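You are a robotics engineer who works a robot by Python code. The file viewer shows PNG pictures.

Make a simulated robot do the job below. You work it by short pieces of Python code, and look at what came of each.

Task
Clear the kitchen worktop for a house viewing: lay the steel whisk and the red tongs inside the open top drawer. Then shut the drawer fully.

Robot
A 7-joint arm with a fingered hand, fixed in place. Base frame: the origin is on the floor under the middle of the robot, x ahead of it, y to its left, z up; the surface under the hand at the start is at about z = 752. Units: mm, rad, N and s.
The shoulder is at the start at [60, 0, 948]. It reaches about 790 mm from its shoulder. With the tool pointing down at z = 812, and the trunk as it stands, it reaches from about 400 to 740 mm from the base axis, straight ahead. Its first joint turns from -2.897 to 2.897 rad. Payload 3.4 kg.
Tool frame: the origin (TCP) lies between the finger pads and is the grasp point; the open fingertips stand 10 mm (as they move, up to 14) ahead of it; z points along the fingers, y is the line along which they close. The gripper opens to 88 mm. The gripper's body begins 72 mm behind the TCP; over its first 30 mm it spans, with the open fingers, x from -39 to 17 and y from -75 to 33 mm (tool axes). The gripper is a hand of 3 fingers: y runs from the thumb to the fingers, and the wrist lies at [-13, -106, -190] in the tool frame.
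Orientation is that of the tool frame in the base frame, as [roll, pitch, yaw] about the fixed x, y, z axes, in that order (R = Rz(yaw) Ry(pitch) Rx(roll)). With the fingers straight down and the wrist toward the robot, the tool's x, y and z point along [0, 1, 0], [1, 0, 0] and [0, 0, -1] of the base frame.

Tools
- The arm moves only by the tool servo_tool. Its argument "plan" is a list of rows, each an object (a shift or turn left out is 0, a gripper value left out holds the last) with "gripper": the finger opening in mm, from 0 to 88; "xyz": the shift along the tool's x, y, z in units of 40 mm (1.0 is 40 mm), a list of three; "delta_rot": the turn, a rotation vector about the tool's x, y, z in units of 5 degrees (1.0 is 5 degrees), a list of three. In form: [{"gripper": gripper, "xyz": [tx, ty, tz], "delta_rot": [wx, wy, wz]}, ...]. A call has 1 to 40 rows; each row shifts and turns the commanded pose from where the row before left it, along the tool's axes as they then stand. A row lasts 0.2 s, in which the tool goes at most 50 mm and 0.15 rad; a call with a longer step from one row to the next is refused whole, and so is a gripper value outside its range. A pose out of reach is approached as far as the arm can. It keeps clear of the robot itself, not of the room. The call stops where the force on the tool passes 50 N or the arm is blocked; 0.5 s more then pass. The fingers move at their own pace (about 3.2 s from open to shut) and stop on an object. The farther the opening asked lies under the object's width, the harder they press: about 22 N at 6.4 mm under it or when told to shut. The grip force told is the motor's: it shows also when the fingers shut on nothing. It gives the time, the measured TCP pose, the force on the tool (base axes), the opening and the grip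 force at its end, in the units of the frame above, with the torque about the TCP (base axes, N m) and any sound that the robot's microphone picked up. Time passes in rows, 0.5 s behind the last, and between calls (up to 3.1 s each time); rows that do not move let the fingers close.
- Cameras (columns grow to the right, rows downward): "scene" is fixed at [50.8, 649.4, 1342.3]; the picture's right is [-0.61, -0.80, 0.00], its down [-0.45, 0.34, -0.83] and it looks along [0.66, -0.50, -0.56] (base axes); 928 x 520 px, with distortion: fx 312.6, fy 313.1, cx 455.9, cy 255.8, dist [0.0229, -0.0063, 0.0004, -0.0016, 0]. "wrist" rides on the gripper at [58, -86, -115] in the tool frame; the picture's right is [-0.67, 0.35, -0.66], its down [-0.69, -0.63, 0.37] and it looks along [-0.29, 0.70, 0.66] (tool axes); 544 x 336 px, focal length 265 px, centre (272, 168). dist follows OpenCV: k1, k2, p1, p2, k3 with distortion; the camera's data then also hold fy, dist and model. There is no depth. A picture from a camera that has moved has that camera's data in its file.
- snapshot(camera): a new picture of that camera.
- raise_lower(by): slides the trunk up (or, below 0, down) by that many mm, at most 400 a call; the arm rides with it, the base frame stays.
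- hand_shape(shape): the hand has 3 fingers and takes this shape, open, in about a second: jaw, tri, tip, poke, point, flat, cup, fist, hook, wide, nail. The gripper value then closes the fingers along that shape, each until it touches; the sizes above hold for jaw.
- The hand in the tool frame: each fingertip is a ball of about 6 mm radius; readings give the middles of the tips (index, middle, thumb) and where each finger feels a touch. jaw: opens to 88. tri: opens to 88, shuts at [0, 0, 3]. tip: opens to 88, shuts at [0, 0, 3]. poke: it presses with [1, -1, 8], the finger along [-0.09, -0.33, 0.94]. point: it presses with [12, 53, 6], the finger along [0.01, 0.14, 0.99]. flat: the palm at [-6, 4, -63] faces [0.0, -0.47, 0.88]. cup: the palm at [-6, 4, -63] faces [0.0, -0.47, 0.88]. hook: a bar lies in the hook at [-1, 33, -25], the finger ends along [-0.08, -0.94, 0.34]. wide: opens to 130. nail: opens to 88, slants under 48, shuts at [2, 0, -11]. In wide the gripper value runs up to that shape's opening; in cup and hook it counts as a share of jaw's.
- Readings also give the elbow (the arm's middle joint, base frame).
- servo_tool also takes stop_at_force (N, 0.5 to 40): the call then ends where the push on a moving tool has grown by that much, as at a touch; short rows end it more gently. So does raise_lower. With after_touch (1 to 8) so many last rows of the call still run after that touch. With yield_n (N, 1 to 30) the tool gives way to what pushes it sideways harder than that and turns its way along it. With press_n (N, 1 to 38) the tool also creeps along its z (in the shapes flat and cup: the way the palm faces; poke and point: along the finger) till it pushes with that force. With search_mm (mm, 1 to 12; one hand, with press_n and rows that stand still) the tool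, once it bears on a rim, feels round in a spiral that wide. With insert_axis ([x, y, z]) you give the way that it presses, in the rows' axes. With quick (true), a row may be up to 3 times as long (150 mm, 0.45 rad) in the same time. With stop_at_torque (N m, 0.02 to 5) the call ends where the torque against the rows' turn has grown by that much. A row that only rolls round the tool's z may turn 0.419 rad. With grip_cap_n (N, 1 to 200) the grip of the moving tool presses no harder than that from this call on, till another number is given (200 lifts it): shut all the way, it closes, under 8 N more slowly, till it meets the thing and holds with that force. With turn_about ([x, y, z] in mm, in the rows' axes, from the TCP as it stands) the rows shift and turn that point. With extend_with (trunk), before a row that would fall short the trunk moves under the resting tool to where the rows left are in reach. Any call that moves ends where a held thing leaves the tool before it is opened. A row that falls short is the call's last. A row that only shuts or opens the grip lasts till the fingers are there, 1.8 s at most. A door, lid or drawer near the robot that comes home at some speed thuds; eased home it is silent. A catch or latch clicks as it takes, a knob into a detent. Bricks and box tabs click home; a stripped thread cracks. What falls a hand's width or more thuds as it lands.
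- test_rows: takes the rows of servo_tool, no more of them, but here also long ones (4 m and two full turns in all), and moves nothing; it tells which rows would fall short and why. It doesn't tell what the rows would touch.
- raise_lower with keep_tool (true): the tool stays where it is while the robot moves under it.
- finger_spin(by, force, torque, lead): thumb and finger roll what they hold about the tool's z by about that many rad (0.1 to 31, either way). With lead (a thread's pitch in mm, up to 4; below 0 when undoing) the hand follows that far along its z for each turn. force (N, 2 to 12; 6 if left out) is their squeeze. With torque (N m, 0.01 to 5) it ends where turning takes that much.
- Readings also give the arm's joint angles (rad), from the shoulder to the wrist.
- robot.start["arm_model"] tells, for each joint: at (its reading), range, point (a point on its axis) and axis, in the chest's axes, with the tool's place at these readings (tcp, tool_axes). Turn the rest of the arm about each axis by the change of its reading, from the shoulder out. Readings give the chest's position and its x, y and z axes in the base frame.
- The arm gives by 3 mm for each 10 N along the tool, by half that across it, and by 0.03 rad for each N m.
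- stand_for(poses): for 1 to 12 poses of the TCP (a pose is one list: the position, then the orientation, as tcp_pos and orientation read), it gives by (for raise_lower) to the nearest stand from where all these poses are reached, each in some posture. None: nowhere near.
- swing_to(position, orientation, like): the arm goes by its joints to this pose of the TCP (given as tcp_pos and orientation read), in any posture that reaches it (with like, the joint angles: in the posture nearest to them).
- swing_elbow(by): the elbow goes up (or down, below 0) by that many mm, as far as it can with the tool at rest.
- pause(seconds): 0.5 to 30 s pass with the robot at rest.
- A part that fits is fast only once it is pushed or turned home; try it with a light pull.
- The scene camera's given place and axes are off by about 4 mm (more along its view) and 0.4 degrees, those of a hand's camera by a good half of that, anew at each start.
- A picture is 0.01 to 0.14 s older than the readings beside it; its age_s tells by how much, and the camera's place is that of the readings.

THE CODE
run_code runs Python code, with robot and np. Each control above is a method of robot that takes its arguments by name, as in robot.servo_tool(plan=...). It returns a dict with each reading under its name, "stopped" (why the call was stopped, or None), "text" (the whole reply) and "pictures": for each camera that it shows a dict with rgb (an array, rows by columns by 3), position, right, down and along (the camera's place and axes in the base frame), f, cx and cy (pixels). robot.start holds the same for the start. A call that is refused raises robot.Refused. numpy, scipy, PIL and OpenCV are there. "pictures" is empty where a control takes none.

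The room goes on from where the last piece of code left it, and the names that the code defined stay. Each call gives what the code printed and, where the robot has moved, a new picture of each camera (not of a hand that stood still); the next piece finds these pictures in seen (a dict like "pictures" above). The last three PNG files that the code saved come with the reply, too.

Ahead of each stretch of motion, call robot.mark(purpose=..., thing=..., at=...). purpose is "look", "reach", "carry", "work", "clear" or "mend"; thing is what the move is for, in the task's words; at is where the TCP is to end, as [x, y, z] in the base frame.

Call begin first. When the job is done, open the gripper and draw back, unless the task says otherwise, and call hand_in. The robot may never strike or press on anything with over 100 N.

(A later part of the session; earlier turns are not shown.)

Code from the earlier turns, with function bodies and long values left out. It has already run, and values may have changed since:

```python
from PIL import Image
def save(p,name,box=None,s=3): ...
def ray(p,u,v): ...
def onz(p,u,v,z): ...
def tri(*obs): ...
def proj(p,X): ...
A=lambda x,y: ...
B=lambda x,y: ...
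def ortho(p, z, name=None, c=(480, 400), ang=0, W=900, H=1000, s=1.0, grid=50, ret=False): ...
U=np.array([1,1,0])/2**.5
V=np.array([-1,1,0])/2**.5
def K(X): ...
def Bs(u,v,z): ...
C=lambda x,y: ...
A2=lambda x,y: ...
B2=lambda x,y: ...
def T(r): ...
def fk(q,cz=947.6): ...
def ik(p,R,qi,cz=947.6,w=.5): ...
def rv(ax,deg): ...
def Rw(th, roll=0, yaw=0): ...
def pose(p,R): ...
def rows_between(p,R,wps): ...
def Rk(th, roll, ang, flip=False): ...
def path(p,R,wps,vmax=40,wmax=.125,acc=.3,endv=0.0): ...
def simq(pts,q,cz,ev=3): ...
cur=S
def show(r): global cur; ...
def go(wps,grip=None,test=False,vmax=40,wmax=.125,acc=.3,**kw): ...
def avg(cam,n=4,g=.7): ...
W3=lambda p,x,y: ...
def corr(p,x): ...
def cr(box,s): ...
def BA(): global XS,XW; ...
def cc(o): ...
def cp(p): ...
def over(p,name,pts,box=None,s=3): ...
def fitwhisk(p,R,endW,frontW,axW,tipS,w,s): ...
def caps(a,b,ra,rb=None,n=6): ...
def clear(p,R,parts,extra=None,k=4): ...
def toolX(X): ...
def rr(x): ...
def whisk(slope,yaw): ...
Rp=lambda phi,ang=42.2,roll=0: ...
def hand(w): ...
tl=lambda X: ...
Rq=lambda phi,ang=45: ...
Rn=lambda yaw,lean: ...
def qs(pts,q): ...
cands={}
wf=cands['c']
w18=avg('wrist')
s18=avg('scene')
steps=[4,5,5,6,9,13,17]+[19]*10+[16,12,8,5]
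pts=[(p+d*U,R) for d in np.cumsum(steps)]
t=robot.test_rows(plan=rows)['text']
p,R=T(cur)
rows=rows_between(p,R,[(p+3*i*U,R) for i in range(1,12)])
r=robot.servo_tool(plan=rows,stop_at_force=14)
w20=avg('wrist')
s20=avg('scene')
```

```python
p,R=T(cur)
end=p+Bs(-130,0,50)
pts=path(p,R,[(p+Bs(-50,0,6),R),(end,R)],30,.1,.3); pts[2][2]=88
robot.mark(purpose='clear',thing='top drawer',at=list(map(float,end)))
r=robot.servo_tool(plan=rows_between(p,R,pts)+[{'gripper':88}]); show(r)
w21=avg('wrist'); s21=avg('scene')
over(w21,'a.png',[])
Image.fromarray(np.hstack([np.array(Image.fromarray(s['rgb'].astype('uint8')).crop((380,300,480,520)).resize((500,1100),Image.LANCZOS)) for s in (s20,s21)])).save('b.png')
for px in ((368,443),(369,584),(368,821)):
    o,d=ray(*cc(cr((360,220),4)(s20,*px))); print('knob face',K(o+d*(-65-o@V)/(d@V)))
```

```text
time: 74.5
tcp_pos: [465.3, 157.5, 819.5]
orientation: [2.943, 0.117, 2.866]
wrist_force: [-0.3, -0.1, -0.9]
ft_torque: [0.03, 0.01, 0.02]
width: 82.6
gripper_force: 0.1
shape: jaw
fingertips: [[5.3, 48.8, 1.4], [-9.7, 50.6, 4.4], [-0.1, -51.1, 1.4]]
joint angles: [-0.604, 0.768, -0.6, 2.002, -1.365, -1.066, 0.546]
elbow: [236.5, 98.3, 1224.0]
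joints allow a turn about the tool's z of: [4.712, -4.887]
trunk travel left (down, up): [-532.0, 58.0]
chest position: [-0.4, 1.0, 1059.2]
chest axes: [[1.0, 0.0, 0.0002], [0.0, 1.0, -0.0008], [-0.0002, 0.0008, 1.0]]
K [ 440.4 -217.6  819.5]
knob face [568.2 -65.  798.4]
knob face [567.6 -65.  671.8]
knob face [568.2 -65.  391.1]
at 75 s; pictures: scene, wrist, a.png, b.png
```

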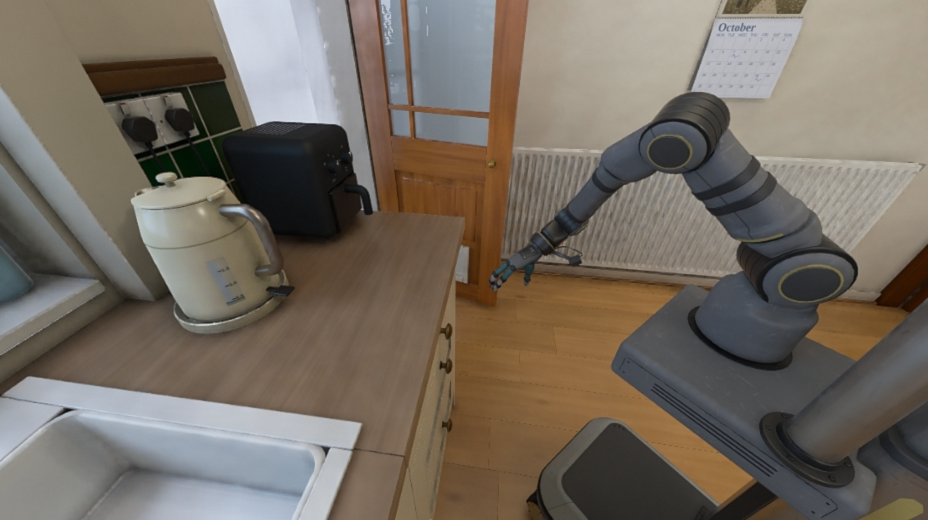

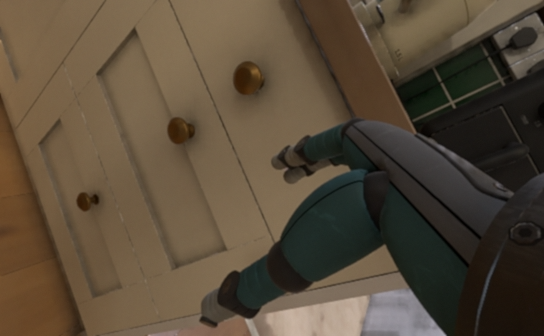

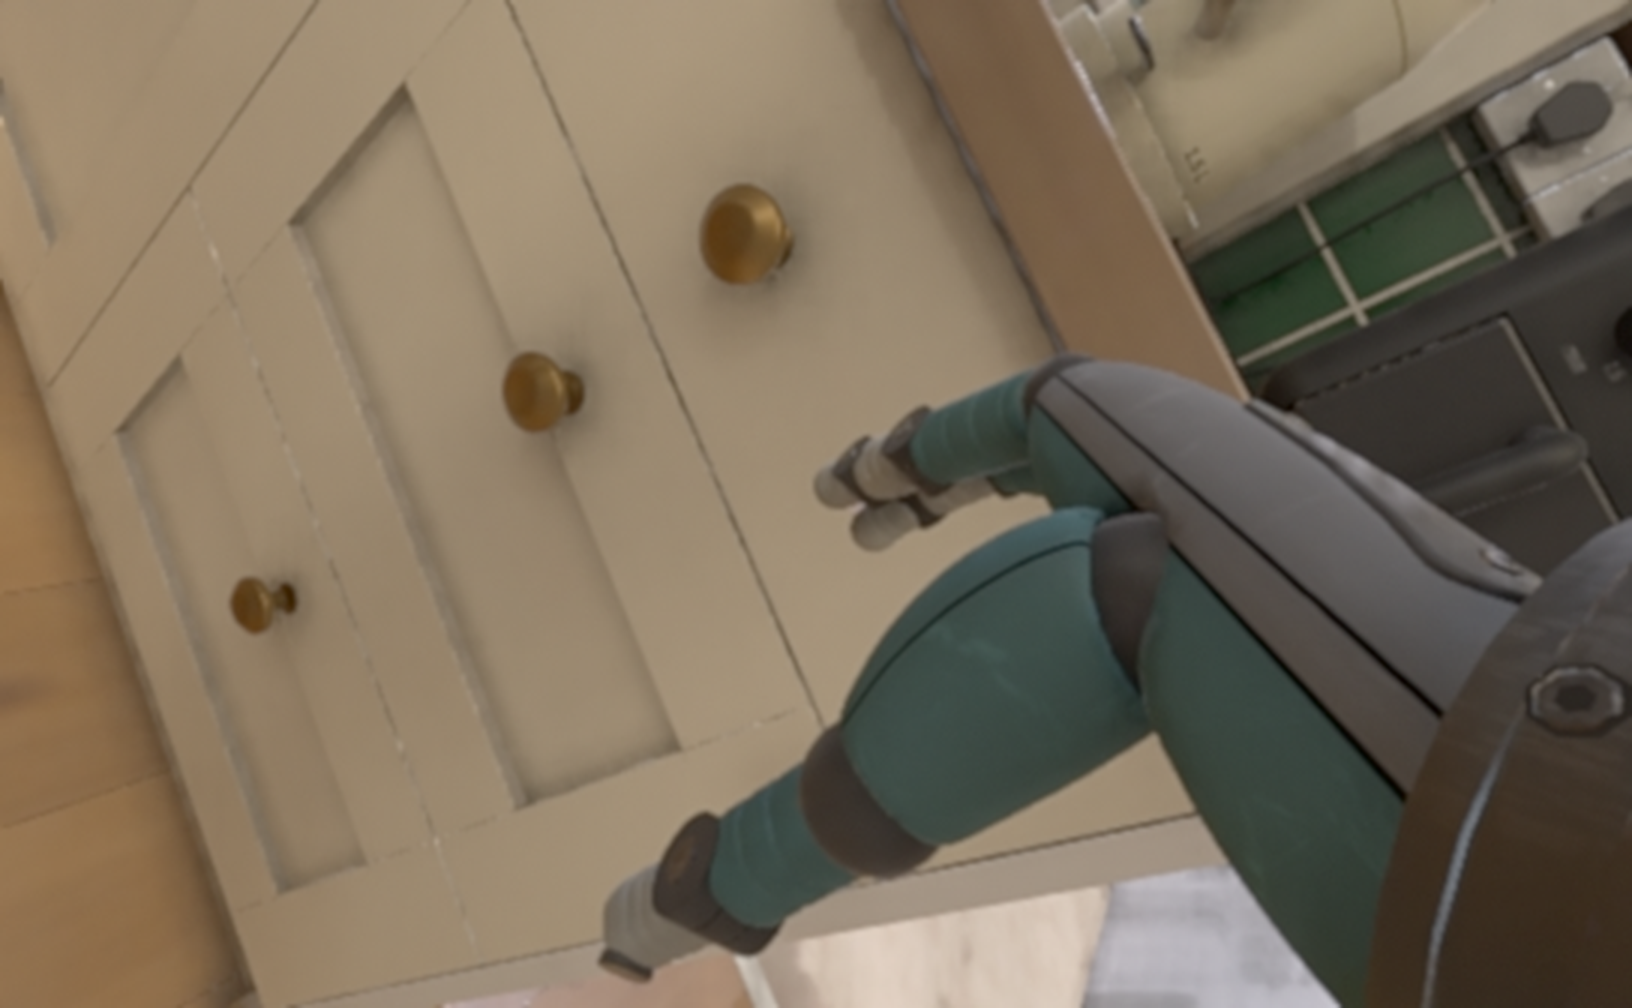

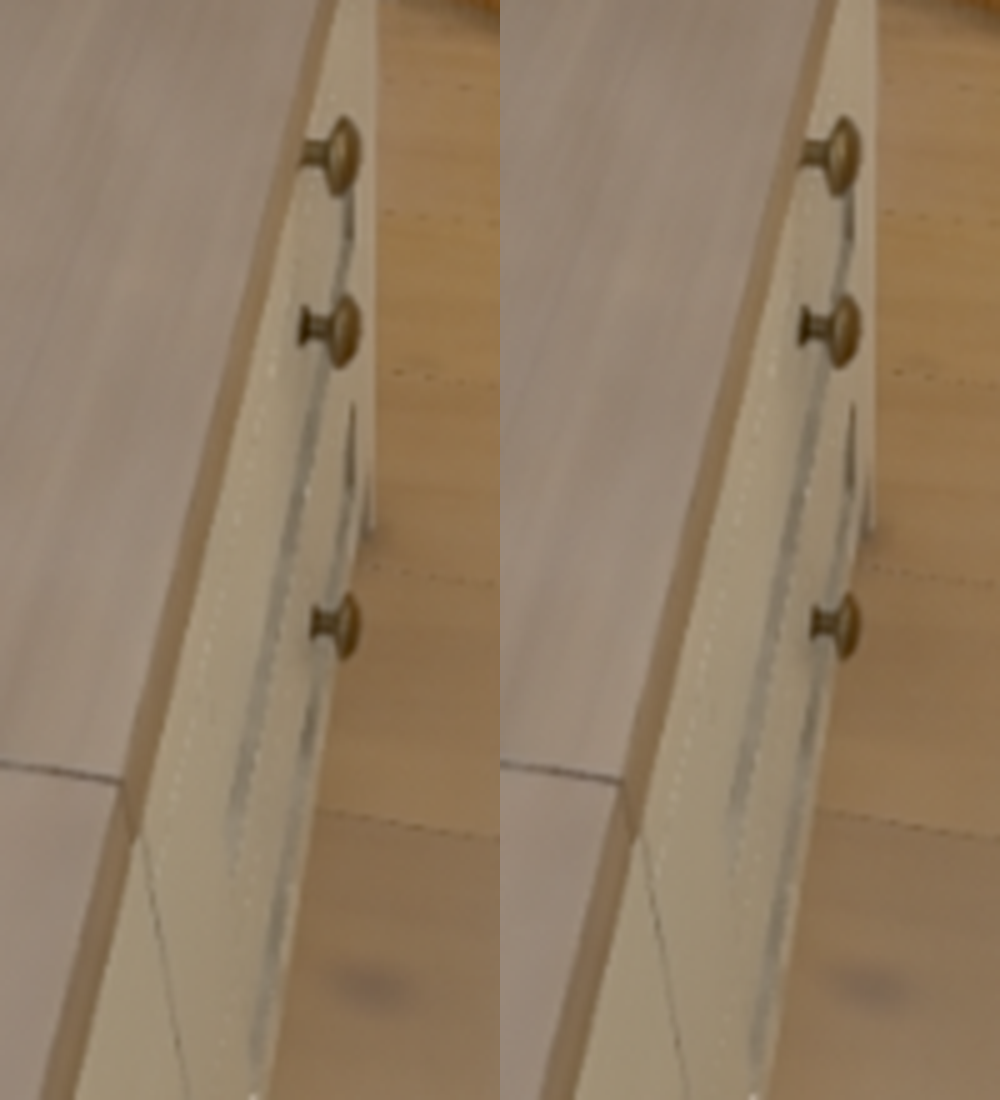

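Request:
hand_in()

```text
Handed in.
```

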